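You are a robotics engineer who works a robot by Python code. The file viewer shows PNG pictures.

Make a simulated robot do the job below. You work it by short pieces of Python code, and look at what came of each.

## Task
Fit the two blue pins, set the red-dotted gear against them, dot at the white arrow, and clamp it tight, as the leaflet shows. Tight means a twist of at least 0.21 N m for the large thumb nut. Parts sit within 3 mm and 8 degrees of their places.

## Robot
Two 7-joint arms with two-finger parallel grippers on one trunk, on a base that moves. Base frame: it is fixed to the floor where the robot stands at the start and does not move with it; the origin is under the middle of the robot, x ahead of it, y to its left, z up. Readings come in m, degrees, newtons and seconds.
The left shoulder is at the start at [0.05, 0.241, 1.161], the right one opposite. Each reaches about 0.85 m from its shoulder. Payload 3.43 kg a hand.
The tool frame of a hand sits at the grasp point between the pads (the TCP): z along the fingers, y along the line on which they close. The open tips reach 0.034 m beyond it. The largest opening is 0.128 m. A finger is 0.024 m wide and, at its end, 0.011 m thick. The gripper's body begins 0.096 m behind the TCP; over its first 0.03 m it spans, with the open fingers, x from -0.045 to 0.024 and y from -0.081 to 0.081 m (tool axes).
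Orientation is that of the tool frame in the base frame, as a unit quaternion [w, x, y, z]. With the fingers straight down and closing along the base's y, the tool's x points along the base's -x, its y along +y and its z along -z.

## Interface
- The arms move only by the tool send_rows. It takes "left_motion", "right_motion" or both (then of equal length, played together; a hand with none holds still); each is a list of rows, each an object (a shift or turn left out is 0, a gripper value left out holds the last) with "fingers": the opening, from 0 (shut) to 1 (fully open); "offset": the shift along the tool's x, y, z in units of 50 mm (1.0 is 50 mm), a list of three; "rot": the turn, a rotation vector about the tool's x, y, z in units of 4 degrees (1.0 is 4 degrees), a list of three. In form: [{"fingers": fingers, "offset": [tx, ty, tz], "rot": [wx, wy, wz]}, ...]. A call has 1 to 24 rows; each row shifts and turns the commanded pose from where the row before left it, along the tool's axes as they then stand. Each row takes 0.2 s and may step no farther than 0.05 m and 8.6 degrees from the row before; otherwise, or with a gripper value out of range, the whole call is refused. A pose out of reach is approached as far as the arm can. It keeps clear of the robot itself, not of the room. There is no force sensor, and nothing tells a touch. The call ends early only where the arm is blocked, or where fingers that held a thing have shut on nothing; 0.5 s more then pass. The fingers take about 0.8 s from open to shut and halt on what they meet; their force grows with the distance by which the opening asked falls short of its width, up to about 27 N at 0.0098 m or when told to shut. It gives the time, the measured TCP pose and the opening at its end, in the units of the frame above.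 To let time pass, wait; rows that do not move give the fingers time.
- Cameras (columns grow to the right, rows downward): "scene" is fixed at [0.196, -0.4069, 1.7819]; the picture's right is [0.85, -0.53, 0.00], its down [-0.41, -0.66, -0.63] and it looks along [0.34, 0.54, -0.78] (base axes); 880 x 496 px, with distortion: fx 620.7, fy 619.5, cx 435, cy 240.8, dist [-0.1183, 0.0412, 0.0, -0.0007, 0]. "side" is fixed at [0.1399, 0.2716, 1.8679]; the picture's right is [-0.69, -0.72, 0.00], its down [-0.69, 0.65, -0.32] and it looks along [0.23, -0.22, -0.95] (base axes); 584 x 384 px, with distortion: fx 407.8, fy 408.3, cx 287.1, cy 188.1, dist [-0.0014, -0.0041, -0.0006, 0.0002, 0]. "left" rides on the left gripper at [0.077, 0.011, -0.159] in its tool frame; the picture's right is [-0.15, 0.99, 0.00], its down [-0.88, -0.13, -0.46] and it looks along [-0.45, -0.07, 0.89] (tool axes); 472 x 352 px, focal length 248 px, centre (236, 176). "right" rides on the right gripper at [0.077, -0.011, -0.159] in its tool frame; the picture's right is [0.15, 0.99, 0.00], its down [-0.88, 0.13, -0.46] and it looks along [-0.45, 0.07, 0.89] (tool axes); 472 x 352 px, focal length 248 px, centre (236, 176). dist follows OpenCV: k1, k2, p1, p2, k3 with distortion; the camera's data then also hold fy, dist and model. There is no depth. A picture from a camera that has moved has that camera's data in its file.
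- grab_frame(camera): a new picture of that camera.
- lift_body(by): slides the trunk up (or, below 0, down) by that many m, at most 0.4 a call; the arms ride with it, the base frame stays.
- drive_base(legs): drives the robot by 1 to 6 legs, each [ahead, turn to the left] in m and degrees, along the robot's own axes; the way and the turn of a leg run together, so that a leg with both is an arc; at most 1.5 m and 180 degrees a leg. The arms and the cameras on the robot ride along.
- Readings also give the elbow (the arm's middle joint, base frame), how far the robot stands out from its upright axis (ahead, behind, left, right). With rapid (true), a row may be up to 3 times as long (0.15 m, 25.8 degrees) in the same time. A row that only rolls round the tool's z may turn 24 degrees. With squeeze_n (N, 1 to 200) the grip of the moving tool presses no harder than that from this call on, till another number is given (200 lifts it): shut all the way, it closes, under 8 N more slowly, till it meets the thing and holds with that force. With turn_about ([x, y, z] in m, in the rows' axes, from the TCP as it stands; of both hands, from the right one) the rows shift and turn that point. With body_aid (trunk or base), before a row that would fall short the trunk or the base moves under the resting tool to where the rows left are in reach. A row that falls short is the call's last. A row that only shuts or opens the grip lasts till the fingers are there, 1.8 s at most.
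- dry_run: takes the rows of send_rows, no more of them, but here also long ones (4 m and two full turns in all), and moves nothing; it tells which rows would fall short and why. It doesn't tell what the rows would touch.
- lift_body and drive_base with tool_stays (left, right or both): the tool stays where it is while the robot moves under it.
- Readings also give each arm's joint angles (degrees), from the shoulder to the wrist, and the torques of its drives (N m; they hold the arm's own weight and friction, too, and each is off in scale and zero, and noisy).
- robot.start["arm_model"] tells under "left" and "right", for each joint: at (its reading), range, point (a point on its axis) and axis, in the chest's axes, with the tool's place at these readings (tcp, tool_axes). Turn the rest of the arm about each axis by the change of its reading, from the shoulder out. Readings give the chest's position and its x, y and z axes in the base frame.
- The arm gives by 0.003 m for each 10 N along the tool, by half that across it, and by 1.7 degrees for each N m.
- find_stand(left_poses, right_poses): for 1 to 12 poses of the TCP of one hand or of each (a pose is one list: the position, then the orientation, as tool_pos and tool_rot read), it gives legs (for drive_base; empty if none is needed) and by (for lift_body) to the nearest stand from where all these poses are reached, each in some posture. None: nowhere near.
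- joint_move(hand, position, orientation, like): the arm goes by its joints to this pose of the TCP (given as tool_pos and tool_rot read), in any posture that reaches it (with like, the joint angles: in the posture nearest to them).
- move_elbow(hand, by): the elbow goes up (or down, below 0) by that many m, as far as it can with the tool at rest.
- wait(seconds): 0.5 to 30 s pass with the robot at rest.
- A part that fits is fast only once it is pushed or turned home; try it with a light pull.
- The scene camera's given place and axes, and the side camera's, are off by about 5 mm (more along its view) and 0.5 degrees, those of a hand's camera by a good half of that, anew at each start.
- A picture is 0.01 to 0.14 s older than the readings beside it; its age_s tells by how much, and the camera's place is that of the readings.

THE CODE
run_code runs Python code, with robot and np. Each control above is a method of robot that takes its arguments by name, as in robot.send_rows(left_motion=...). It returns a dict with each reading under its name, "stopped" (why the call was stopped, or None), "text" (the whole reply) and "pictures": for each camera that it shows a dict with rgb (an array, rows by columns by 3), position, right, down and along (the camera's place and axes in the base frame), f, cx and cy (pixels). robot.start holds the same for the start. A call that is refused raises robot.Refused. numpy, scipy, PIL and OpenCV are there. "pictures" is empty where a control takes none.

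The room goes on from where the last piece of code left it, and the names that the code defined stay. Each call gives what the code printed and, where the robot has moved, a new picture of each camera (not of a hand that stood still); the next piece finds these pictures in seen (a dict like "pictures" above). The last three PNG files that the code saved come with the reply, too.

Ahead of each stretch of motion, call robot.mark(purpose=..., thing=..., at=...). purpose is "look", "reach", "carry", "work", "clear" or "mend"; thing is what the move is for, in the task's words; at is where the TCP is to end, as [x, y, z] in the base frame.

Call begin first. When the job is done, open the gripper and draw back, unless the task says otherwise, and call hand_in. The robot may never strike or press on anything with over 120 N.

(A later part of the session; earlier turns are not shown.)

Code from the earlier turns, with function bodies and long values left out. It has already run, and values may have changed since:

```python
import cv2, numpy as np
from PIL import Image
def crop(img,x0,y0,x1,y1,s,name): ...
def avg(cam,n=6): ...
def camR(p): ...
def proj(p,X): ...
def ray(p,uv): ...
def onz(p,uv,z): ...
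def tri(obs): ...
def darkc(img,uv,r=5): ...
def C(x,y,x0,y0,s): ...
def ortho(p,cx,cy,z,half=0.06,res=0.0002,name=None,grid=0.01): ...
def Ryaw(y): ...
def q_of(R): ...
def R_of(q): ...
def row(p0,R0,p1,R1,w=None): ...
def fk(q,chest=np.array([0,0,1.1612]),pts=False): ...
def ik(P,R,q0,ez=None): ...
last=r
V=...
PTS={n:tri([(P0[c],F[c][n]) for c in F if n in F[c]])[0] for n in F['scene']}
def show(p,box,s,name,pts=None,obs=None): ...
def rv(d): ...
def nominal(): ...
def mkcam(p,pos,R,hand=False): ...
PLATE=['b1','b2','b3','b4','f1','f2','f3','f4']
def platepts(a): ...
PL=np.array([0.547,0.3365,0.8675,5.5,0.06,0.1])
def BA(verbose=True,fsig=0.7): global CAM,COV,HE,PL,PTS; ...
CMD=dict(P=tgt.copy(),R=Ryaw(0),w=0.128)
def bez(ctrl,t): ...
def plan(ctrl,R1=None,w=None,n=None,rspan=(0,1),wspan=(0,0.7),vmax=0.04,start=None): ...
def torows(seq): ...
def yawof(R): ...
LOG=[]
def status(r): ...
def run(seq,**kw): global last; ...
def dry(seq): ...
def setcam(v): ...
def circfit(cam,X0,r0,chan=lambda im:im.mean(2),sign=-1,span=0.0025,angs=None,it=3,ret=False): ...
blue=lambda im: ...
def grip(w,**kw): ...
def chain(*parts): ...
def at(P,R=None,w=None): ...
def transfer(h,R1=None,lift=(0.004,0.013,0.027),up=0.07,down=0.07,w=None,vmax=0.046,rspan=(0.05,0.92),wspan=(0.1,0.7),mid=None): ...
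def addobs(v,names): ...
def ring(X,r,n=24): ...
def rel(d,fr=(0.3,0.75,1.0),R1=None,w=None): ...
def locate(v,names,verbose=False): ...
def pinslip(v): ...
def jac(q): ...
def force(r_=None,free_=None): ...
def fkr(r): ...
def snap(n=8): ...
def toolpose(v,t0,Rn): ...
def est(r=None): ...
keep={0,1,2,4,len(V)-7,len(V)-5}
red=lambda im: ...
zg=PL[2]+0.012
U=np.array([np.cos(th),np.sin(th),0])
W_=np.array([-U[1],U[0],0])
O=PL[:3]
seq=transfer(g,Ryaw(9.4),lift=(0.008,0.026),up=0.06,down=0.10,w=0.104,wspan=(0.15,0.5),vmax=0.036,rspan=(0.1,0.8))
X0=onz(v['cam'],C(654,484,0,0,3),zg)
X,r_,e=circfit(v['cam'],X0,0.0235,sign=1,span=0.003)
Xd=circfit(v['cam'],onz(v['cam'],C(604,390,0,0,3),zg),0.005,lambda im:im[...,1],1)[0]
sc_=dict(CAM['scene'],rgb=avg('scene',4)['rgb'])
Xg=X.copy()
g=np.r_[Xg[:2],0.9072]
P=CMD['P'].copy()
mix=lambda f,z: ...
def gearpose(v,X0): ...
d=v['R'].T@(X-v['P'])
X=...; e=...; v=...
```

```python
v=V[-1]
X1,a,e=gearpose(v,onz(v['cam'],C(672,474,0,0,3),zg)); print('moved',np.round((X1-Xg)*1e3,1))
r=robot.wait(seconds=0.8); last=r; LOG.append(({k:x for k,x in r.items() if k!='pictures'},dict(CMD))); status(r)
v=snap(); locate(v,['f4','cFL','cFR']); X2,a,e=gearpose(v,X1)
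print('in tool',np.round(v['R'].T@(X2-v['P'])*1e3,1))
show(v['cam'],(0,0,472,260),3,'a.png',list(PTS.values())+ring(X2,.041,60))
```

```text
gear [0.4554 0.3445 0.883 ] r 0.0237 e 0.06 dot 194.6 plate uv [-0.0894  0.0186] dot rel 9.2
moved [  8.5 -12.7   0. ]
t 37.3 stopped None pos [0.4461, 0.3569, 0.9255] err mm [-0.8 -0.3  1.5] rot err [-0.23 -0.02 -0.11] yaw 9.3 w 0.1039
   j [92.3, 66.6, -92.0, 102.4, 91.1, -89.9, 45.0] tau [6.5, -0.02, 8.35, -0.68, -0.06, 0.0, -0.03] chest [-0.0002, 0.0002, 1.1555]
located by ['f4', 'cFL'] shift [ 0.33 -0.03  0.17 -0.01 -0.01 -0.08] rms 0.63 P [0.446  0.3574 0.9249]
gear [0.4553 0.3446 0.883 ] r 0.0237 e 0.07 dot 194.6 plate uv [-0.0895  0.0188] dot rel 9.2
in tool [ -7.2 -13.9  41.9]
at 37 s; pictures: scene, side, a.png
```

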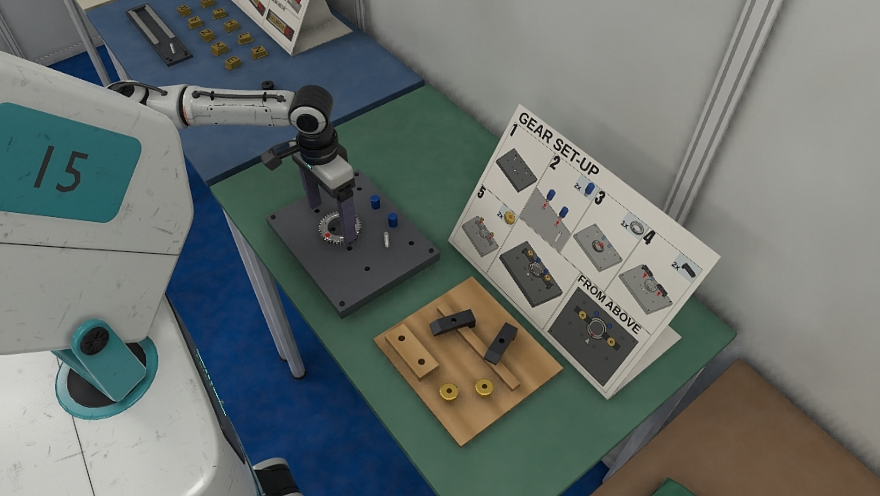

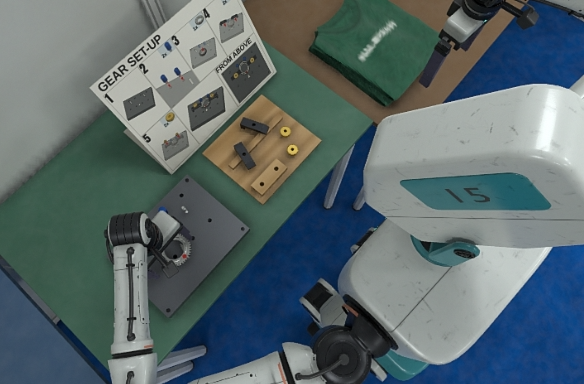

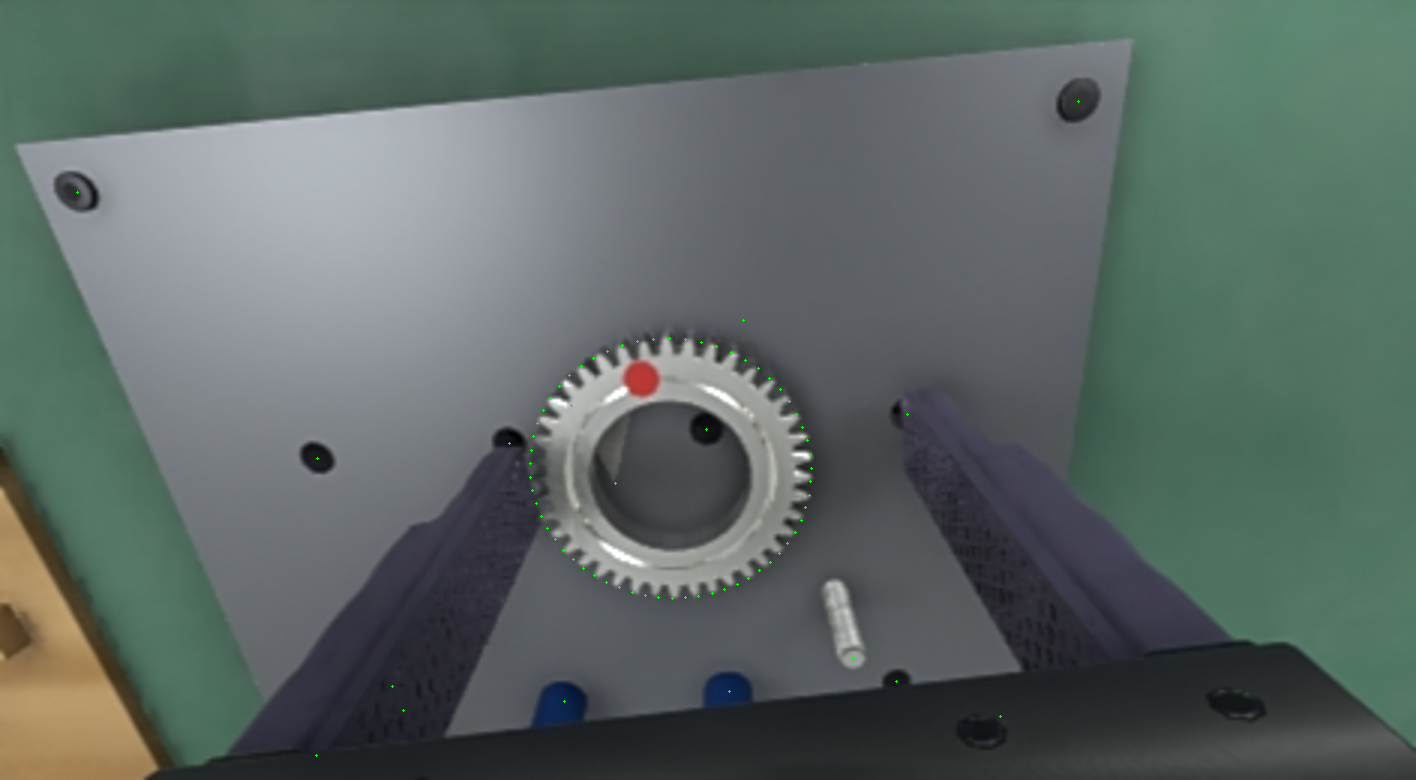

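```python
Xg=X2.copy(); d=np.r_[(Xg-v['P'])[:2],0]; P=CMD['P'].copy()
robot.mark(purpose='mend',thing='red-dotted gear',at=[float(Xg[0]),float(Xg[1]),0.9072])
run([at(P+d*f+[0,0,dz],Ryaw(9.4-7.4*f)) for f,dz in ((0.25,0.001),(0.75,0.001),(1,-0.001))])
v=snap(); locate(v,['f4','cFL','cFR']); X,a,e=gearpose(v,Xg)
d=v['R'].T@(X-v['P']); print('in tool',np.round(d*1e3,1))
if e<0.2 and np.abs(d[:2]).max()<0.004:
    robot.mark(purpose='reach',thing='red-dotted gear',at=[float(X[0]),float(X[1]),0.9072])
    run(rel(np.r_[(X-v['P'])[:2],0.9072-v['P'][2]]))
    v=snap(); locate(v,['f4','cFL','cFR']); X,a,e=gearpose(v,X); print('in tool',np.round(v['R'].T@(X-v['P'])*1e3,1))
show(v['cam'],(0,0,472,260),3,'a.png',list(PTS.values())+ring(X,.041,60))
```

```text
t 38.2 stopped None pos [0.4554, 0.3438, 0.9235] err mm [-0.8 -0.7  0.5] rot err [-0.12  0.11  0.06] yaw 2.1 w 0.1039
   j [91.8, 63.6, -91.7, 100.7, 91.0, -89.9, 39.1] tau [6.66, 0.01, 8.17, -0.65, -0.11, 0.07, -0.04] chest [-0.0001, 0.0002, 1.1555]
located by ['f4'] shift [ 0.17  0.07  0.03  0.   -0.01  0.02] rms 0.16 P [0.4559 0.3445 0.9233]
gear [0.4552 0.3446 0.883 ] r 0.0238 e 0.07 dot 194.7 plate uv [-0.0896  0.0187] dot rel 9.3
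in tool [ 0.5  0.2 40.3]
t 39.2 stopped None pos [0.4548, 0.3445, 0.9085] err mm [-0.7 -0.   1.6] rot err [-0.11 -0.    0.18] yaw 2.2 w 0.1039
   j [90.0, 63.6, -92.2, 100.9, 89.7, -87.9, 39.4] tau [6.0, -0.27, 7.83, -0.51, -0.21, 0.17, -0.02] chest [-0.0003, 0.0001, 1.1556]
located by ['f4'] shift [ 0.21 -0.24  0.23 -0.03 -0.01  0.02] rms 0.32 P [0.4552 0.3441 0.9082]
gear [0.4551 0.3448 0.883 ] r 0.0238 e 0.06 dot 194.6 plate uv [-0.0897  0.019 ] dot rel 9.3
in tool [ 0.1  0.8 25.2]
at 39 s; pictures: scene, left, side, a.png
```

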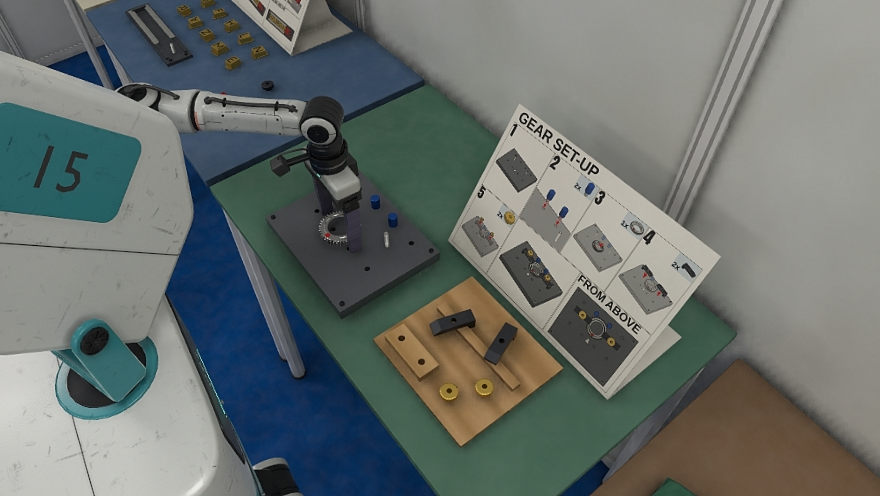

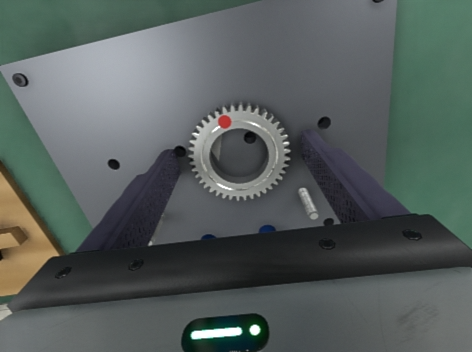

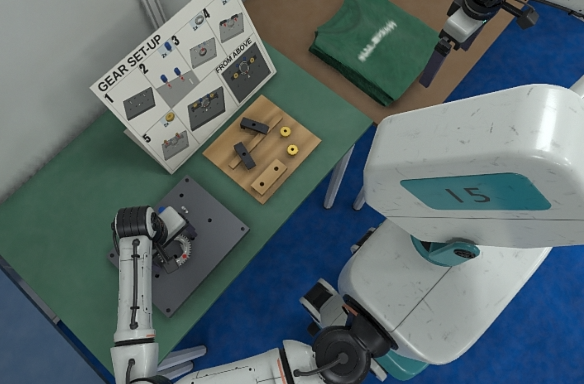

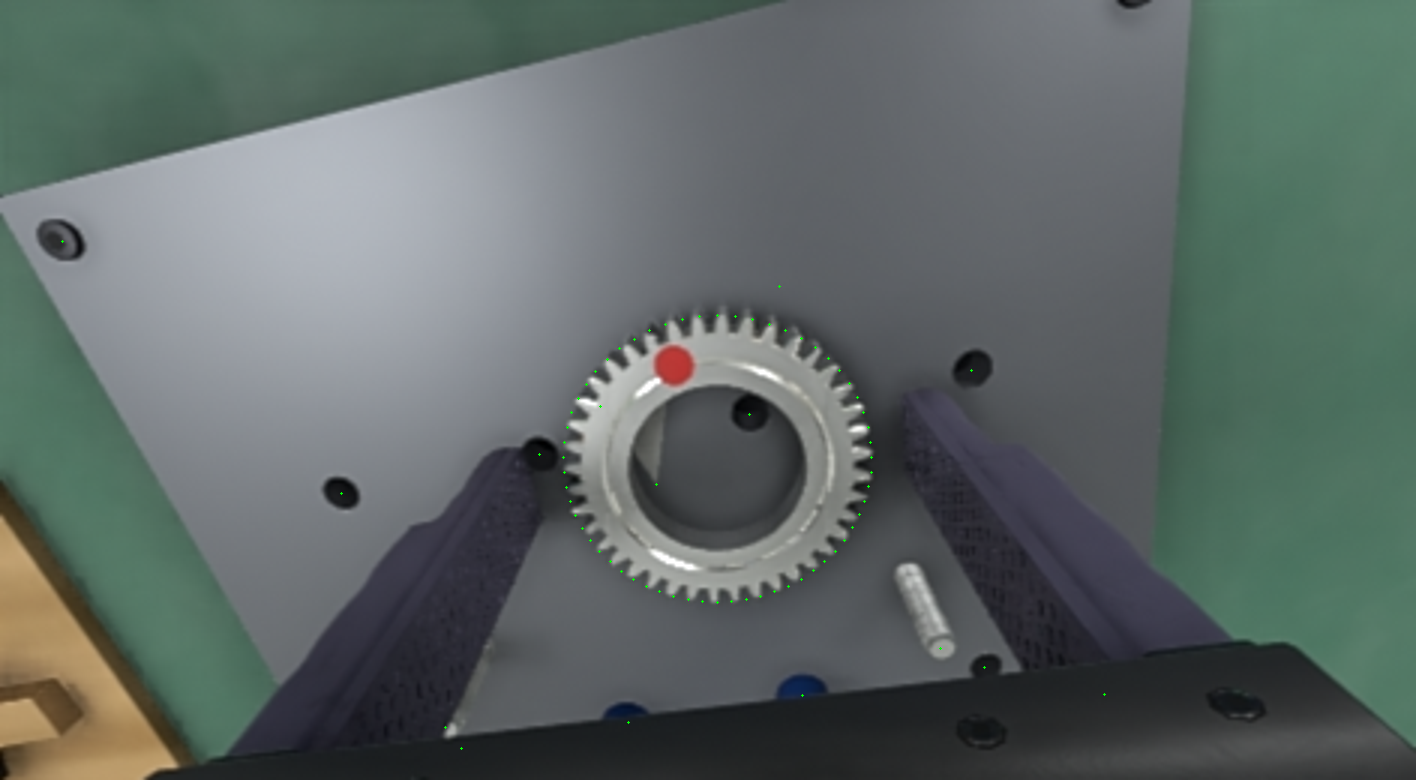

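```python
grip(0.0); v=snap(); locate(v,['f1','f4','cFR']); X,a,e=gearpose(v,X)
gt=v['R'].T@(X-v['P']); print('in tool',np.round(gt*1e3,1))
assert 0.075<last['left_gripper_width']<0.085 and e<0.2
zgrip=v['P'][2]
yaw1=yawof(CMD['R'])-(a-180-PL[3])
def uvz(u,v_,z): return np.r_[(O+u*U+v_*W_)[:2],z]
off=Ryaw(yaw1)@gt; off[2]=0
end=uvz(-0.0445,0,zgrip+0.003)-off
seq=[at(CMD['P']+[0,0,0.005])]
seq+=plan([uvz(-0.085,0.0,zgrip+0.007),uvz(-0.075,0,zgrip+0.006),end],Ryaw(yaw1),vmax=0.014,rspan=(0,0.7),start=seq[-1])
print([np.round([(s['P']-O)@U,(s['P']-O)@W_,s['P'][2]],4).tolist() for s in seq],yaw1)
if dry(seq):
    robot.mark(purpose='carry',thing='red-dotted gear',at=uvz(-0.04,0,zgrip).tolist()); run(seq)
    v=snap(); locate(v,['f1','f2','f3','f4','b1','b4','cBL','cBR']); X,a,e=gearpose(v,v['P']+v['R']@gt)
show(v['cam'],(0,0,472,260),3,'a.png',list(PTS.values())+ring(X,.041,60))
```

```text
t 40.5 stopped None pos [0.4548, 0.3443, 0.9085] err mm [-0.7 -0.2  1.6] rot err [ 0.12 -0.11  0.18] yaw 2.2 w 0.0812
   j [90.0, 63.7, -92.2, 101.1, 89.5, -87.8, 39.6] tau [5.8, -0.13, 7.02, -0.48, 0.02, 0.01, -0.03] chest [-0.0003, 0.0001, 1.1555]
located by ['f1', 'f4'] shift [-0.   -0.68 -0.19 -0.03 -0.   -0.02] rms 0.34 P [0.4555 0.3435 0.9079]
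gear [0.4553 0.3435 0.883 ] r 0.0238 e 0.05 dot 194.8 plate uv [-0.0896  0.0177] dot rel 9.4
in tool [ 0.3 -0.  24.9]
[[-0.0892, 0.0187, 0.9119], [-0.0879, 0.0141, 0.9126], [-0.0828, 0.0058, 0.9136], [-0.0713, 0.0011, 0.9133], [-0.0589, 0.0001, 0.9123], [-0.049, -0.0, 0.9114], [-0.0442, -0.0, 0.9109]] -7.410103856467494
7 rows: every row is in reach
t 42.4 stopped None pos [0.5005, 0.3302, 0.9105] err mm [-1.7  0.1 -0.4] rot err [-0.11  0.12 -0.04] yaw -7.5 w 0.0812
   j [90.1, 55.4, -92.0, 89.9, 90.2, -88.1, 27.2] tau [8.87, 0.36, 9.85, -0.6, -0.12, -0.02, 0.0] chest [-0.0004, 0.0009, 1.1581]
located by ['f1', 'f2', 'f3', 'f4', 'b1'] shift [ 0.61 -0.12  0.16  0.03 -0.03  0.04] rms 0.65 P [0.5008 0.3308 0.9113]
gear [0.5005 0.3308 0.8864] r 0.0237 e 0.06 dot 185.3 plate uv [-0.0458  0.0008] dot rel -0.1
at 42 s; pictures: scene, left, side, a.png
```

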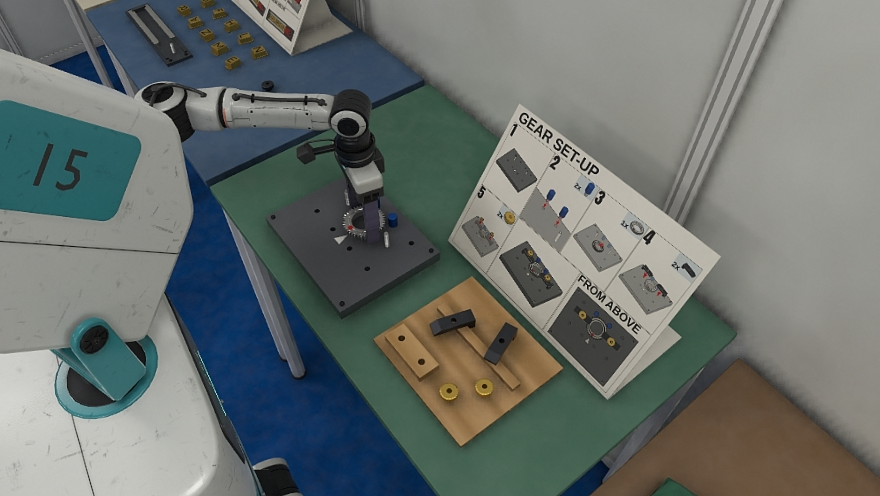

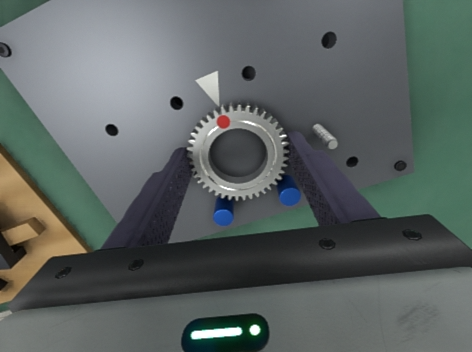

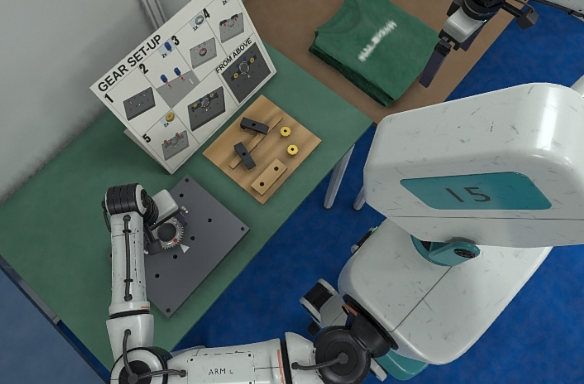

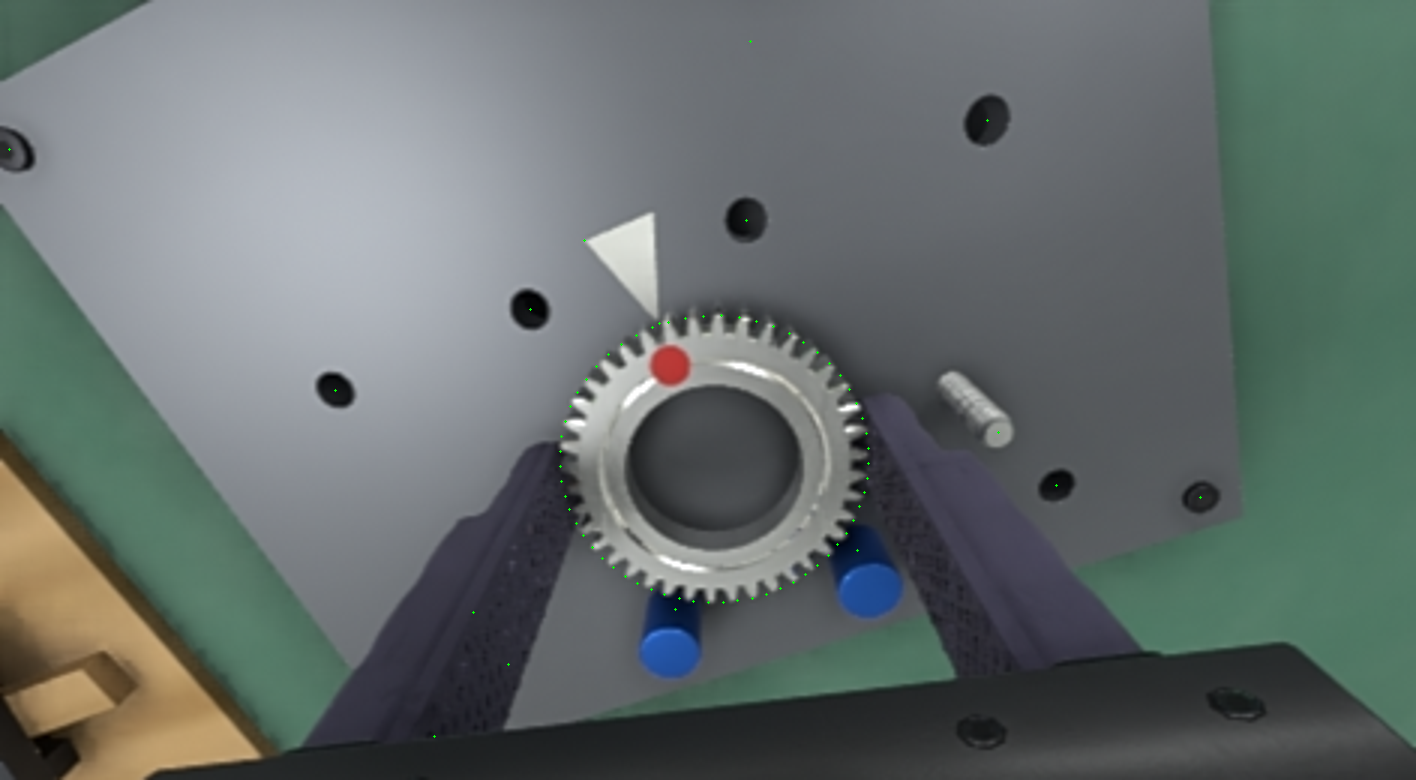

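```python
P=CMD['P'].copy(); free=np.array(last['left_joint torques'])
run([at(P+U*du+W_*dv+[0,0,dz]) for du,dv,dz in ((0.002,-0.0004,-0.002),(0.0045,-0.0007,-0.0032),(0.0065,-0.0007,-0.004),(0.0072,-0.0007,-0.0048))]); force()
v=snap(); locate(v,['f1','f2','f3','f4','b1','cBL']); X,a,e=gearpose(v,v['P']+v['R']@gt)
for n in ('b2','b3'):
    Xp,r_,e_=circfit(v['cam'],PTS[n]+[0,0,.024],0.0088,lambda im:im[...,2]-im[...,0]); print(n,np.round((Xp-PTS[n])*1e3,1),r_,'centre distance',np.linalg.norm((Xp-X)[:2]))
show(v['cam'],(150,60,350,235),6,'a.png',ring(X,.041,60))
```

```text
t 43.4 stopped None pos [0.5078, 0.3311, 0.9068] err mm [-1.6  1.   0.7] rot err [0.12 0.11 0.07] yaw -7.3 w 0.0812
   j [89.6, 54.0, -91.9, 87.8, 89.9, -87.9, 26.4] tau [7.74, -0.68, 8.28, -1.28, -0.48, 0.58, -0.03] chest [-0.0009, 0.0006, 1.1581]
   F [-2.7  0.1  5.3]
located by ['f1', 'f2', 'f3', 'f4', 'b1'] shift [ 0.07 -0.49  0.    0.   -0.    0.03] rms 0.77 P [0.5075 0.3301 0.9079]
gear [0.5071 0.3301 0.883 ] r 0.0238 e 0.06 dot 185.3 plate uv [-0.0392 -0.0005] dot rel -0.0
b2 [-0.4 -0.3 24. ] 0.008795092767009629 centre distance 0.049133331443176824
b3 [-0.2 -0.2 24. ] 0.008833133847621374 centre distance 0.04899984327624932
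at 43 s; pictures: scene, left, side, a.png
```

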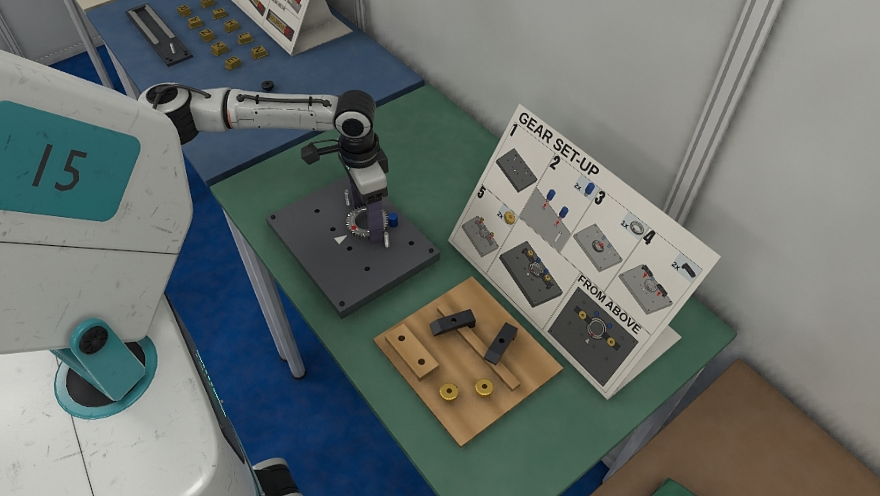

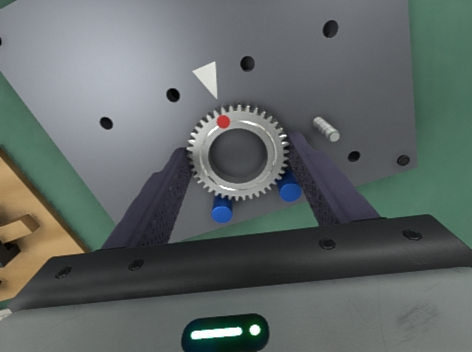

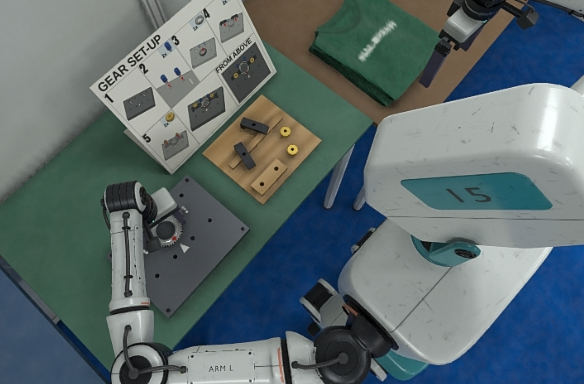

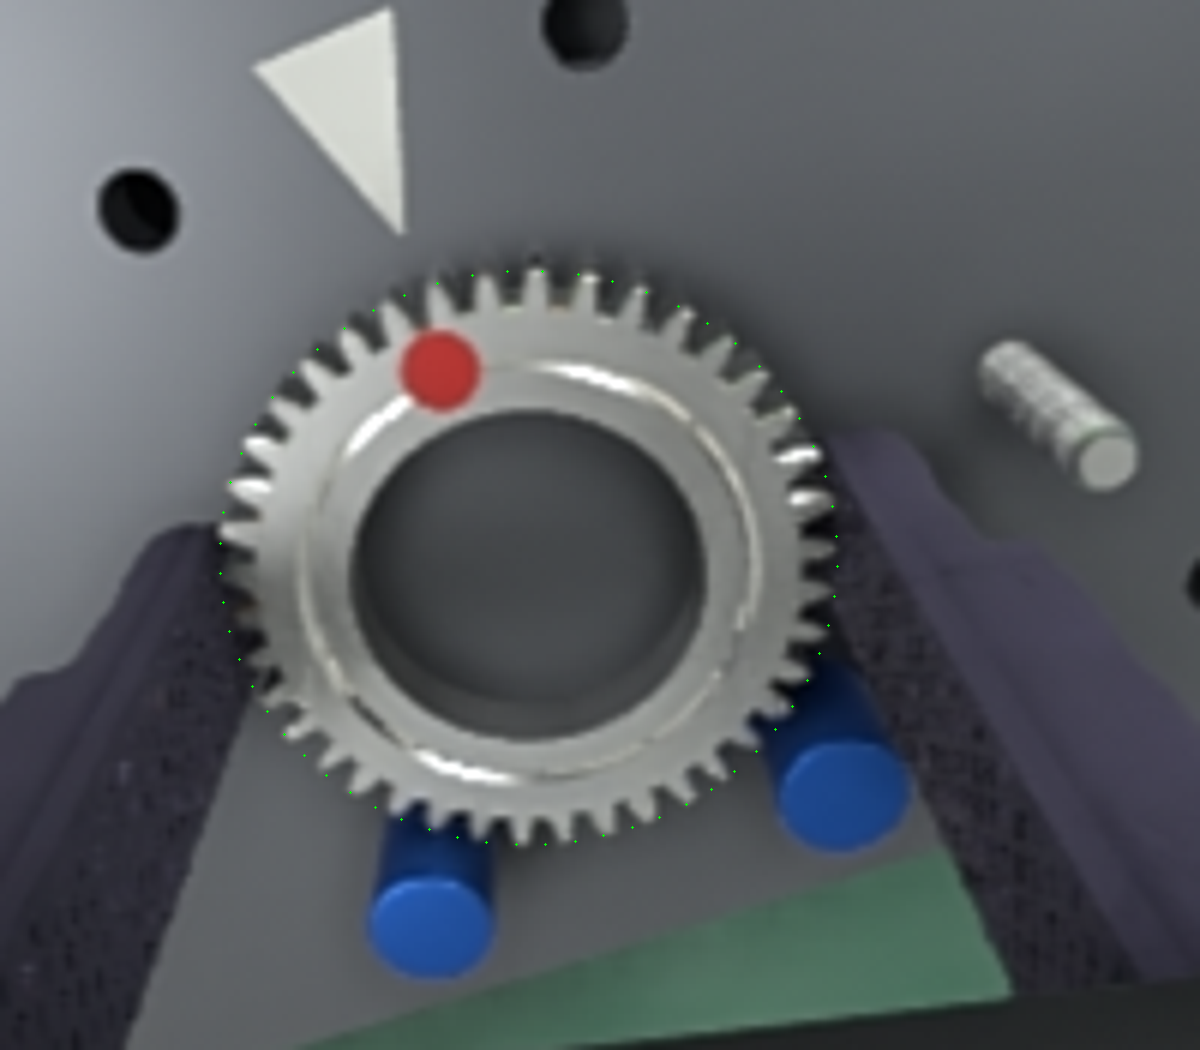

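```python
P=CMD['P'].copy()
robot.mark(purpose='clear',thing='red-dotted gear',at=[float(P[0]),float(P[1]),0.95])
grip(0.093)
assert last['left_gripper_width']>0.089
v=snap(); locate(v,['f1','f2','f3','f4','b1']); GX,a,e=gearpose(v,np.r_[X[:2],zg])
g=np.r_[PTS['cl1'][:2],0.928]
seq=transfer(g,Ryaw(-10),lift=(0.008,0.024,0.045),up=0.045,down=0.07,w=0.046,wspan=(0.05,0.4),vmax=0.042)
print([np.round(s['P'],3).tolist()+[round(float(s['w']),3)] for s in seq])
if dry(seq):
    robot.mark(purpose='reach',thing='first clamp',at=[float(g[0]),float(g[1]),0.903]); run(seq)
    v=snap(); locate(v,['nut1','nut2','f4','b4','cBR'])
    show(v['cam'],(0,0,472,260),3,'a.png',PTS); ortho(v['cam'],*PTS['cl1'],0.05,0.0001,'b.png')
```

```text
t 44.2 stopped None pos [0.5082, 0.3296, 0.9091] err mm [-1.2 -0.5  3. ] rot err [0.   0.   0.07] yaw -7.3 w 0.0935
   j [89.6, 53.9, -91.9, 87.6, 89.9, -87.8, 26.4] tau [6.98, -0.66, 7.04, -0.43, -0.04, 0.06, -0.04] chest [-0.0008, 0.0006, 1.1581]
located by ['f1', 'f2', 'f3', 'f4', 'b1'] shift [ 0.72 -0.48 -0.57 -0.02 -0.04 -0.03] rms 0.67 P [0.5089 0.3294 0.9079]
gear [0.5072 0.3303 0.883 ] r 0.0237 e 0.06 dot 185.3 plate uv [-0.0391 -0.0004] dot rel -0.1
[[0.509, 0.33, 0.914, 0.093], [0.509, 0.33, 0.93, 0.093], [0.509, 0.33, 0.951, 0.093], [0.51, 0.321, 0.964, 0.092], [0.511, 0.296, 0.974, 0.081], [0.513, 0.261, 0.98, 0.065], [0.516, 0.224, 0.983, 0.049], [0.518, 0.186, 0.982, 0.046], [0.52, 0.149, 0.979, 0.046], [0.522, 0.112, 0.972, 0.046], [0.524, 0.081, 0.96, 0.046], [0.525, 0.062, 0.945, 0.046], [0.525, 0.056, 0.932, 0.046], [0.525, 0.055, 0.928, 0.046]]
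14 rows: every row is in reach
t 47.4 stopped None pos [0.5246, 0.0557, 0.9283] err mm [-0.7  0.4  0.3] rot err [ 0.24  0.09 -0.21] yaw -10.2 w 0.0457
   j [91.7, 15.1, -91.2, 74.2, 91.8, -90.0, 49.0] tau [9.54, 0.26, 8.01, -0.62, -0.13, 0.1, -0.03] chest [-0.0002, -0.001, 1.1552]
located by ['nut1', 'nut2', 'b4'] shift [ 0.26  0.75  0.76  0.15 -0.03  0.06] rms 0.5 P [0.5245 0.0561 0.9286]
at 47 s; pictures: scene, left, side, a.png, b.png
```

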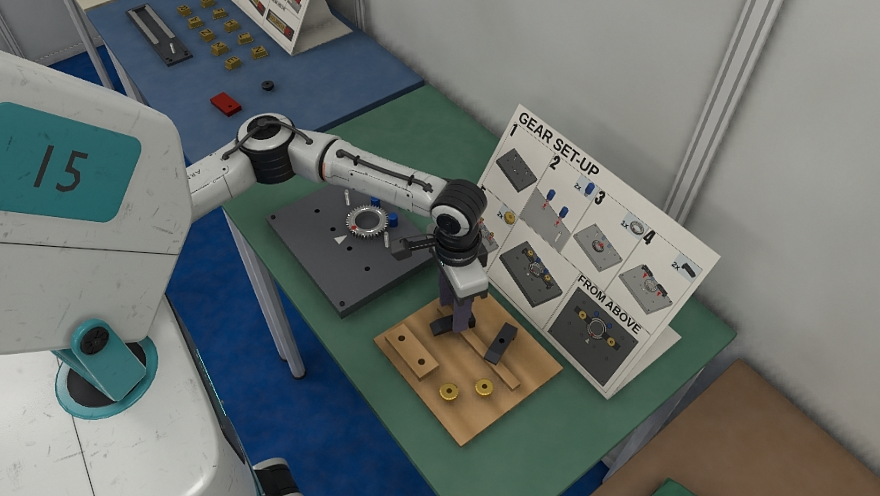

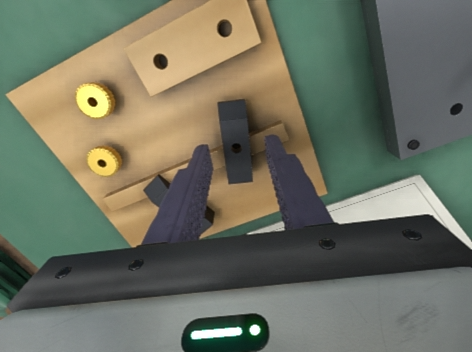

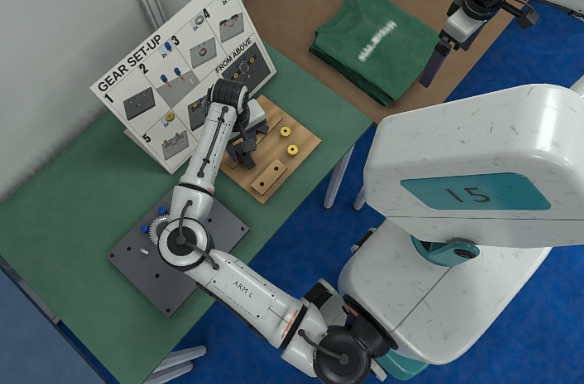

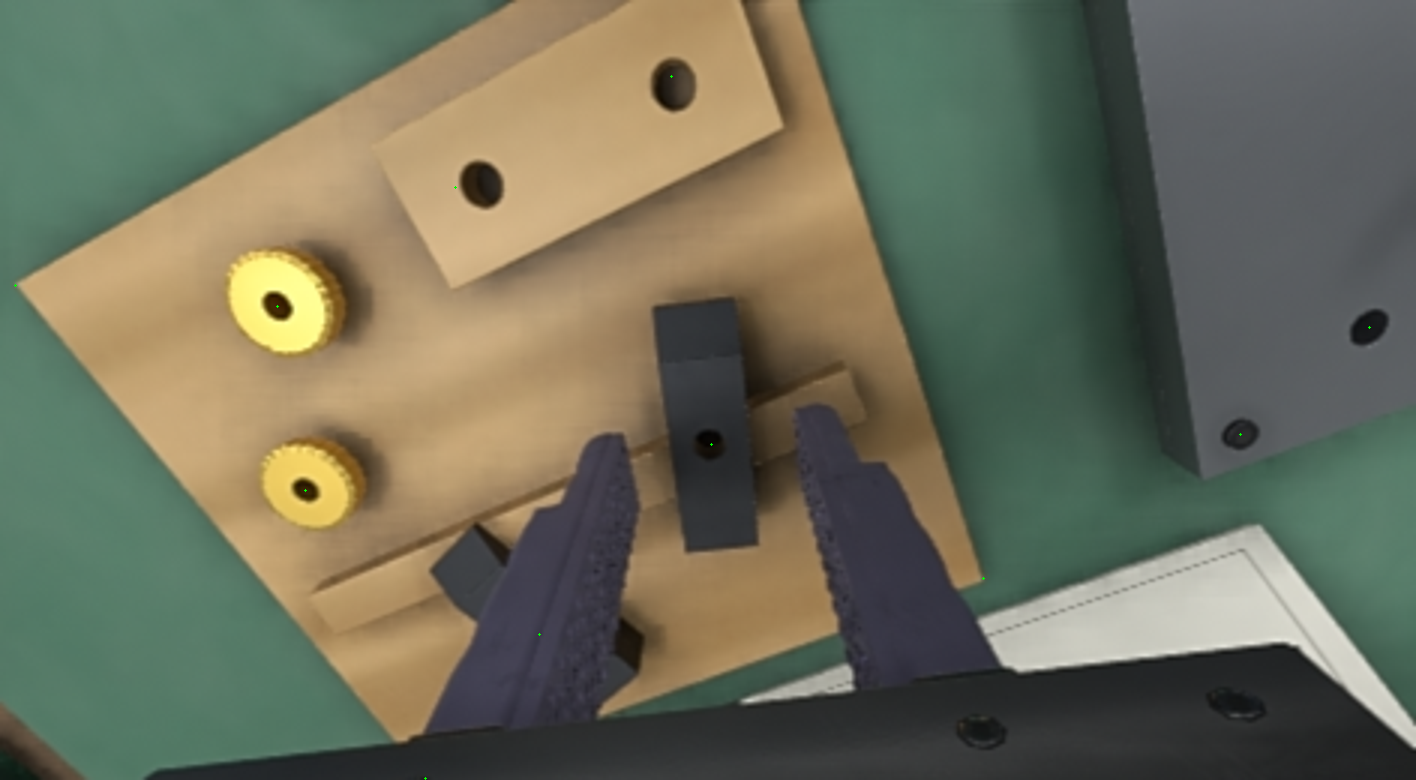

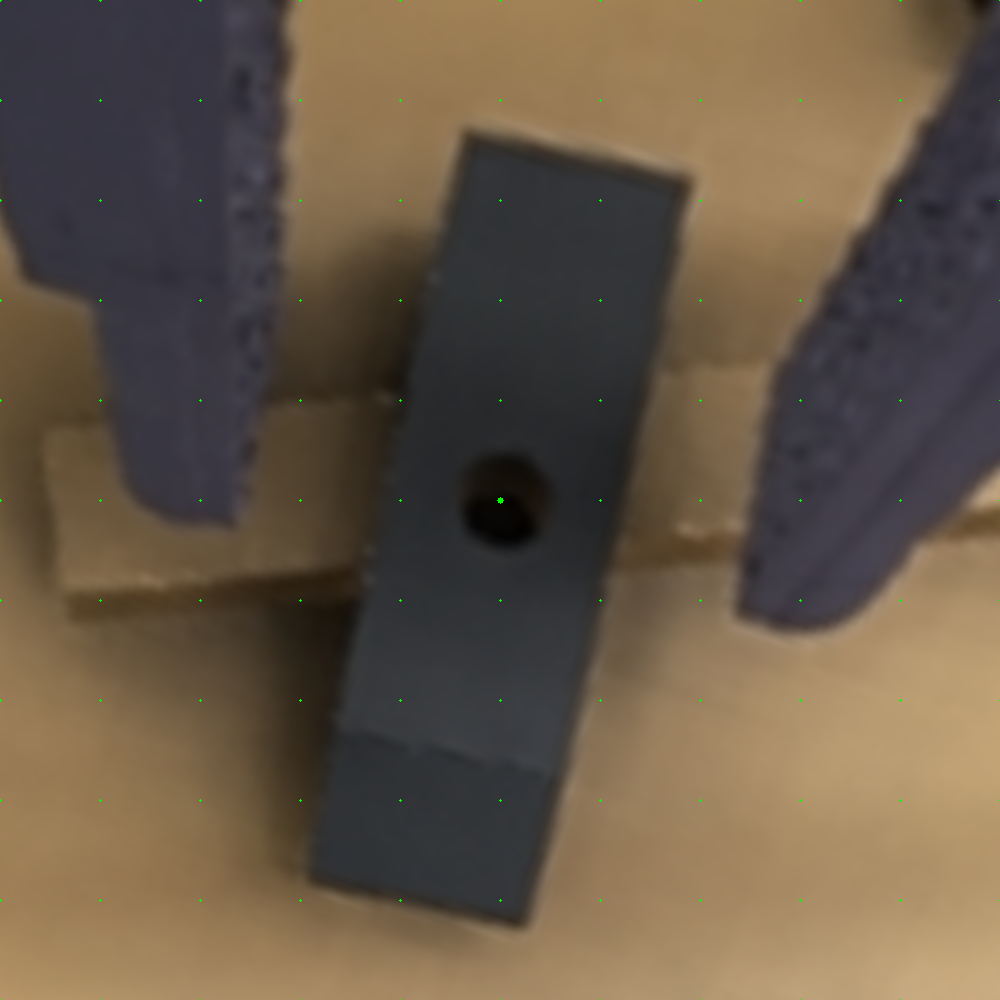

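```python
v=V[-1]; addobs(v,['cl1']); v['obs']['tFR']=C(16,285,0,0,3); v['obs']['tBL']=C(985,580,0,0,3)
print('rail',tri([(v['cam'],C(867,419,0,0,3)),(V[1]['cam'],C(1035,657,70,60,6)),(CAM['scene'],C(471,190,365,270,6))]),tri([(v['cam'],C(311,599,0,0,3)),(CAM['scene'],C(886,715,365,270,6))]))
for i,vv in enumerate(V):
    if i not in keep and i<len(V)-2 and i!=len(V)-4 and vv['obs']: vv['obs_old']=vv['obs']; vv['obs']={}
keep|={len(V)-1,len(V)-2,len(V)-4}
GOOD=set(PLATE+['nut1','nut2','cl1'])-{'nut1','nut2','cl1'}
BA()
O=PL[:3]; th=np.radians(PL[3]); U=np.array([np.cos(th),np.sin(th),0]); W_=np.array([-U[1],U[0],0]); zg=PL[2]+0.012
d=PTS['cl1']+[0,0,0.0248]-v['P']; print(d)
P=CMD['P'].copy()
run([at(P+d*f,Ryaw(-10-2.0*min(1,f*1.3))) for f in (0.25,0.6,0.88,1)])
v=snap(); locate(v,['nut1','nut2','cBR','cl1']); print('hole in tool',np.round(v['R'].T@(PTS['cl1']-v['P'])*1e3,2))
ortho(v['cam'],*PTS['cl1'],0.05,0.0001,'b.png');
```

```text
cl1 [-0.03 -0.49] r 4.61 e 0.12; 
rail (array([0.53592939, 0.1024408 , 0.86804029]), [array([ 0.2, -0.7]), array([-0.2,  0.1]), array([ 0.3, -0.1])]) (array([ 0.53959728, -0.09764772,  0.86530345]), [array([-0.2, -0.4]), array([ 0.2, -0.2])])
he [-0.54 -0.61  0.15  0.2  -0.04  0.04] +- [0.42 0.3  0.82 0.05 0.06 0.05]
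fixed [ 0.72  1.07 -2.11  0.12 -0.2  -0.11 -0.26 -3.12 -5.02  0.18  0.19 -0.34]
plate [0.5459 0.3345 0.8708 5.3873 0.06   0.1001] [0.41 0.28 0.85 0.05 0.06 0.11]
cBL [0.5519 0.4636 0.8721] [0.77 0.67 1.66]; cBR [0.5758 0.2087 0.8722] [0.54 0.42 1.  ]; cFR [0.3808 0.1904 0.8721] [0.44 0.4  1.03]; cFL [0.3569 0.4453 0.8723] [0.56 0.61 1.58]; dot [0.4087 0.3645 0.8832] [0.5  0.52 1.18]; atip [0.4616 0.3268 0.871 ] [0.59 0.52 1.26]; aR [0.4371 0.3147 0.8703] [0.53 0.49 1.22]; sLt [0.4992 0.3984 0.9086] [0.46 0.39 1.04]; sRt [0.5123 0.2628 0.9084] [0.45 0.39 1.04]; pin1 [0.4344 0.076  0.895 ] [0.51 0.37 1.07]; pin2 [0.4394 0.0203 0.895 ] [0.51 0.43 1.06]; nut1 [ 0.4496 -0.0482  0.8719] [0.48 0.45 1.03]; nut2 [ 0.5014 -0.0717  0.8721] [0.54 0.49 1.01]; cl1 [0.5251 0.055  0.8789] [0.55 0.41 1.16]; cl2 [ 0.5711 -0.0211  0.8789] [0.67 0.54 1.15]; tFL [0.397  0.1095 0.8529] [0.47 0.37 1.14]; tBL [0.6151 0.1304 0.8541] [1.04 0.53 1.67]; tBR [ 0.6374 -0.109   0.8545] [0.83 0.7  1.25]; tFR [ 0.4192 -0.1296  0.8542] [0.52 0.6  1.06]; 
scene rms 0.13 {'atip': [0.7, -0.2]}
side rms 0.15 {'tBL': [-0.5, 0.0]}
0 rms 0.11 {}
1 rms 0.16 {}
2 rms 0.13 {}
3 rms 0.12 {}
4 rms 0.05 {}
5 rms 0.12 {}
6 rms 0.07 {}
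7 rms 0.08 {}
8 rms 0.13 {}
fing rms 0.36 {3: [-0.4, 1.0]}
last poses [ 0.4  -0.38 -0.59 -0.04 -0.04 -0.03  0.14  0.64  0.49  0.12 -0.01  0.05]
[ 0.000676   -0.00105926 -0.02470563]
t 48.5 stopped None pos [0.5251, 0.0556, 0.9039] err mm [-0.8  1.4  0.6] rot err [ 0.11 -0.01  0.07] yaw -11.9 w 0.0457
   j [90.1, 15.0, -93.4, 74.1, 91.0, -86.9, 47.2] tau [9.99, -0.12, 7.73, -0.87, -0.04, 0.11, -0.04] chest [-0.0003, -0.001, 1.1554]
located by ['nut1', 'nut2', 'cl1'] shift [ 0.32  0.04  0.27 -0.03 -0.    0.02] rms 0.56 P [0.5254 0.055  0.9036]
hole in tool [ 0.27 -0.14 24.7 ]
at 49 s; pictures: scene, left, side, b.png
```

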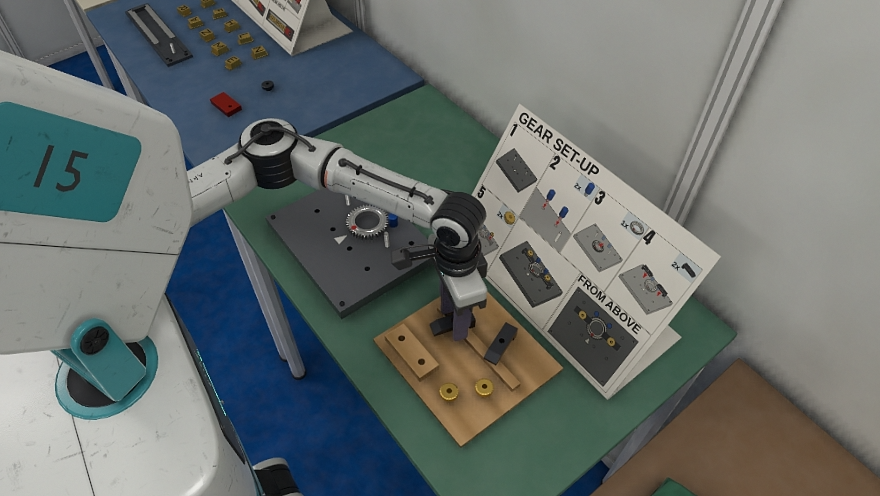

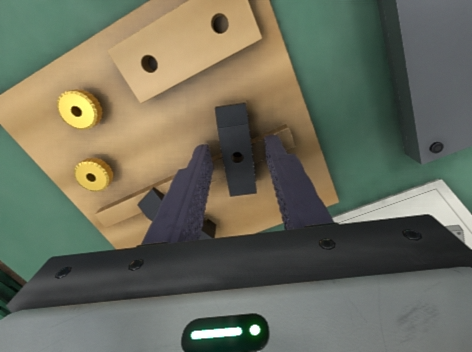

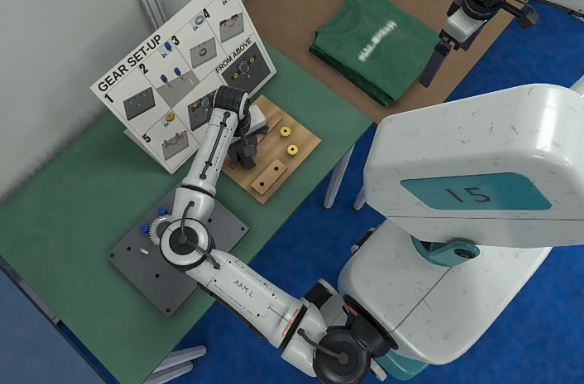

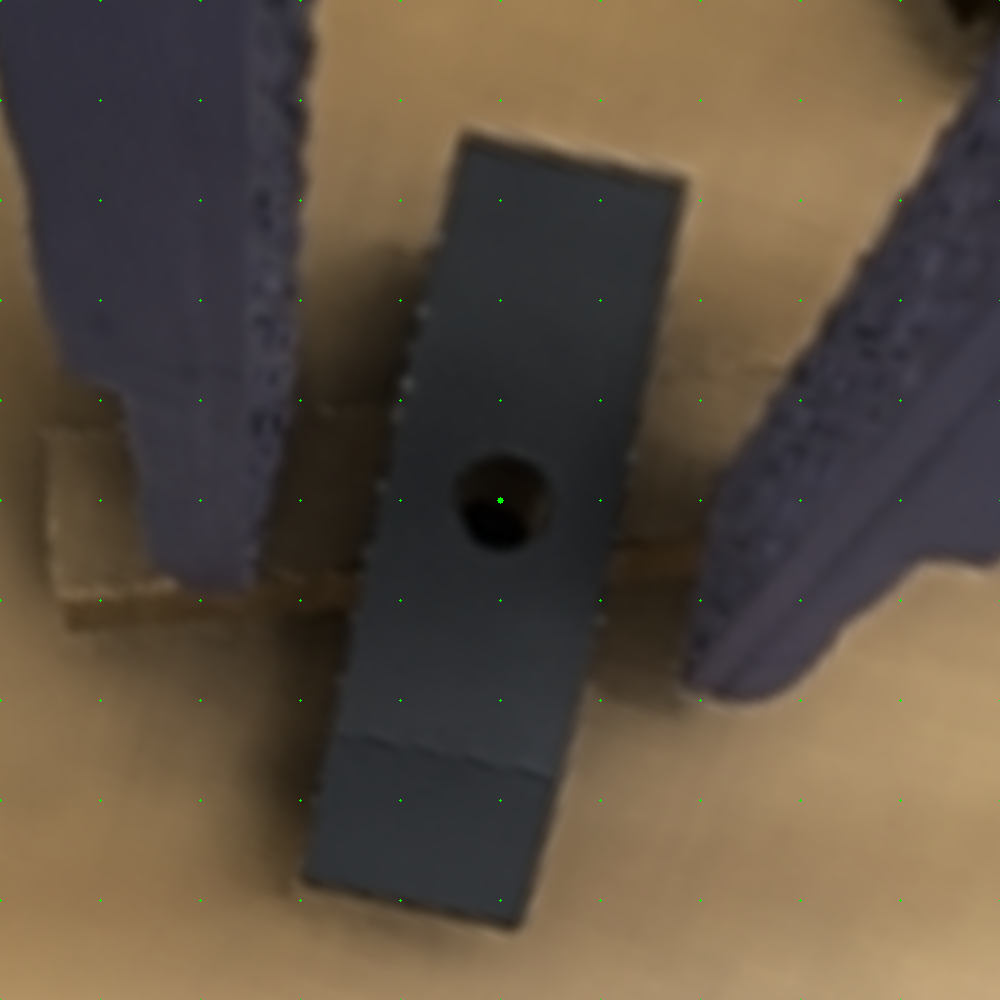

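```python
grip(0.0); va=snap(); locate(va,['nut1','nut2','cBR'])
assert 0.019<last['left_gripper_width']<0.027
def toolcam(v): return mkcam(v['p'],Ryaw(0)@HE[0],Ryaw(0)@HE[1],True)
def held(v,t,r0):
    X,r_,e=circfit(toolcam(v),Ryaw(0)@t,r0,sign=1,span=0.002); t2=Ryaw(0).T@X; print('held hole',np.round(t2*1e3,2),'r',round(r_*1e3,2),'e',round(e,2)); return t2
ct=held(va,va['R'].T@(PTS['cl1']-va['P']),0.0047)
STUD={'R':(PTS['sRt']+uvz(-0.0402,-0.068,PL[2]+0.0378))/2,'L':(PTS['sLt']+uvz(-0.0402,0.068,PL[2]+0.0378))/2}; print(STUD)
R1=Ryaw(PL[3]-90)
h=STUD['R']+[0,0,0.007]-R1@(ct+[0,0,0.012])
seq=transfer(h,R1,up=0.075,down=0.06,rspan=(0,0.96))
print([np.round(s['P'],3).tolist()+[round(yawof(s['R']))] for s in seq])
if dry(seq):
    robot.mark(purpose='carry',thing='first clamp',at=[float(h[0]),float(h[1]),0.9195]); run(seq)
    v=snap(); locate(v,['f1','f2','f3','f4','b1','b4','cFR','cBR']); ct2=held(v,ct,0.0047)
    bot=v['P']+v['R']@(ct2+[0,0,0.012]); print('diff',np.round((STUD['R']-bot)*1e3,2))
    show(v['cam'],(0,0,472,260),3,'a.png',PTS)
    Image.fromarray(np.hstack([ortho(toolcam(x),0,0,-ct[2],0.05,0.00014) for x in (va,v)])).save('b.png')
    sc_=dict(CAM['scene'],rgb=avg('scene',4)['rgb']); show(sc_,(345,185,425,260),14,'c.png',[STUD['R'],bot])
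```

```text
t 49.5 stopped None pos [0.5252, 0.0555, 0.9038] err mm [-0.7  1.3  0.5] rot err [ 0.11 -0.01  0.07] yaw -11.9 w 0.0239
   j [90.1, 15.0, -93.3, 74.1, 90.9, -86.9, 47.2] tau [10.0, -0.61, 7.72, -0.84, -0.08, 0.03, -0.04] chest [-0.0002, -0.001, 1.1554]
located by ['nut1', 'nut2'] shift [ 0.12 -0.1   0.11 -0.02 -0.    0.01] rms 0.3 P [0.5255 0.0548 0.9035]
held hole [ 0.38  0.25 24.66] r 4.68 e 0.2
{'R': array([0.5122873 , 0.26292996, 0.90849402]), 'L': array([0.49934728, 0.39843334, 0.90861234])}
[[0.526, 0.054, 0.907, -12], [0.526, 0.054, 0.916, -12], [0.526, 0.054, 0.93, -12], [0.526, 0.056, 0.943, -16], [0.525, 0.066, 0.959, -22], [0.524, 0.088, 0.974, -29], [0.522, 0.113, 0.984, -38], [0.52, 0.14, 0.99, -46], [0.518, 0.168, 0.992, -54], [0.517, 0.196, 0.991, -62], [0.515, 0.223, 0.987, -71], [0.513, 0.246, 0.977, -78], [0.512, 0.259, 0.965, -84], [0.512, 0.262, 0.955, -85], [0.512, 0.263, 0.952, -85]]
15 rows: every row is in reach
t 53.0 stopped None pos [0.5112, 0.264, 0.9525] err mm [-0.9  1.5  0.3] rot err [-0.02  0.32  0.13] yaw -84.5 w 0.0239
   j [92.3, 46.4, -88.0, 89.0, 91.7, -93.9, -41.8] tau [8.83, -1.02, 9.03, -0.83, -0.05, 0.03, -0.06] chest [0.0, -0.0005, 1.1596]
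located by ['f2', 'f3', 'f4', 'b4', 'cBR'] shift [ 0.09  0.92 -0.28  0.06 -0.01 -0.04] rms 0.51 P [0.5107 0.2639 0.9525]
held hole [ 0.92  0.03 24.66] r 5.13 e 0.14
diff [ 1.78 -1.95 -7.35]
at 53 s; pictures: scene, left, side, a.png, b.png, c.png
```

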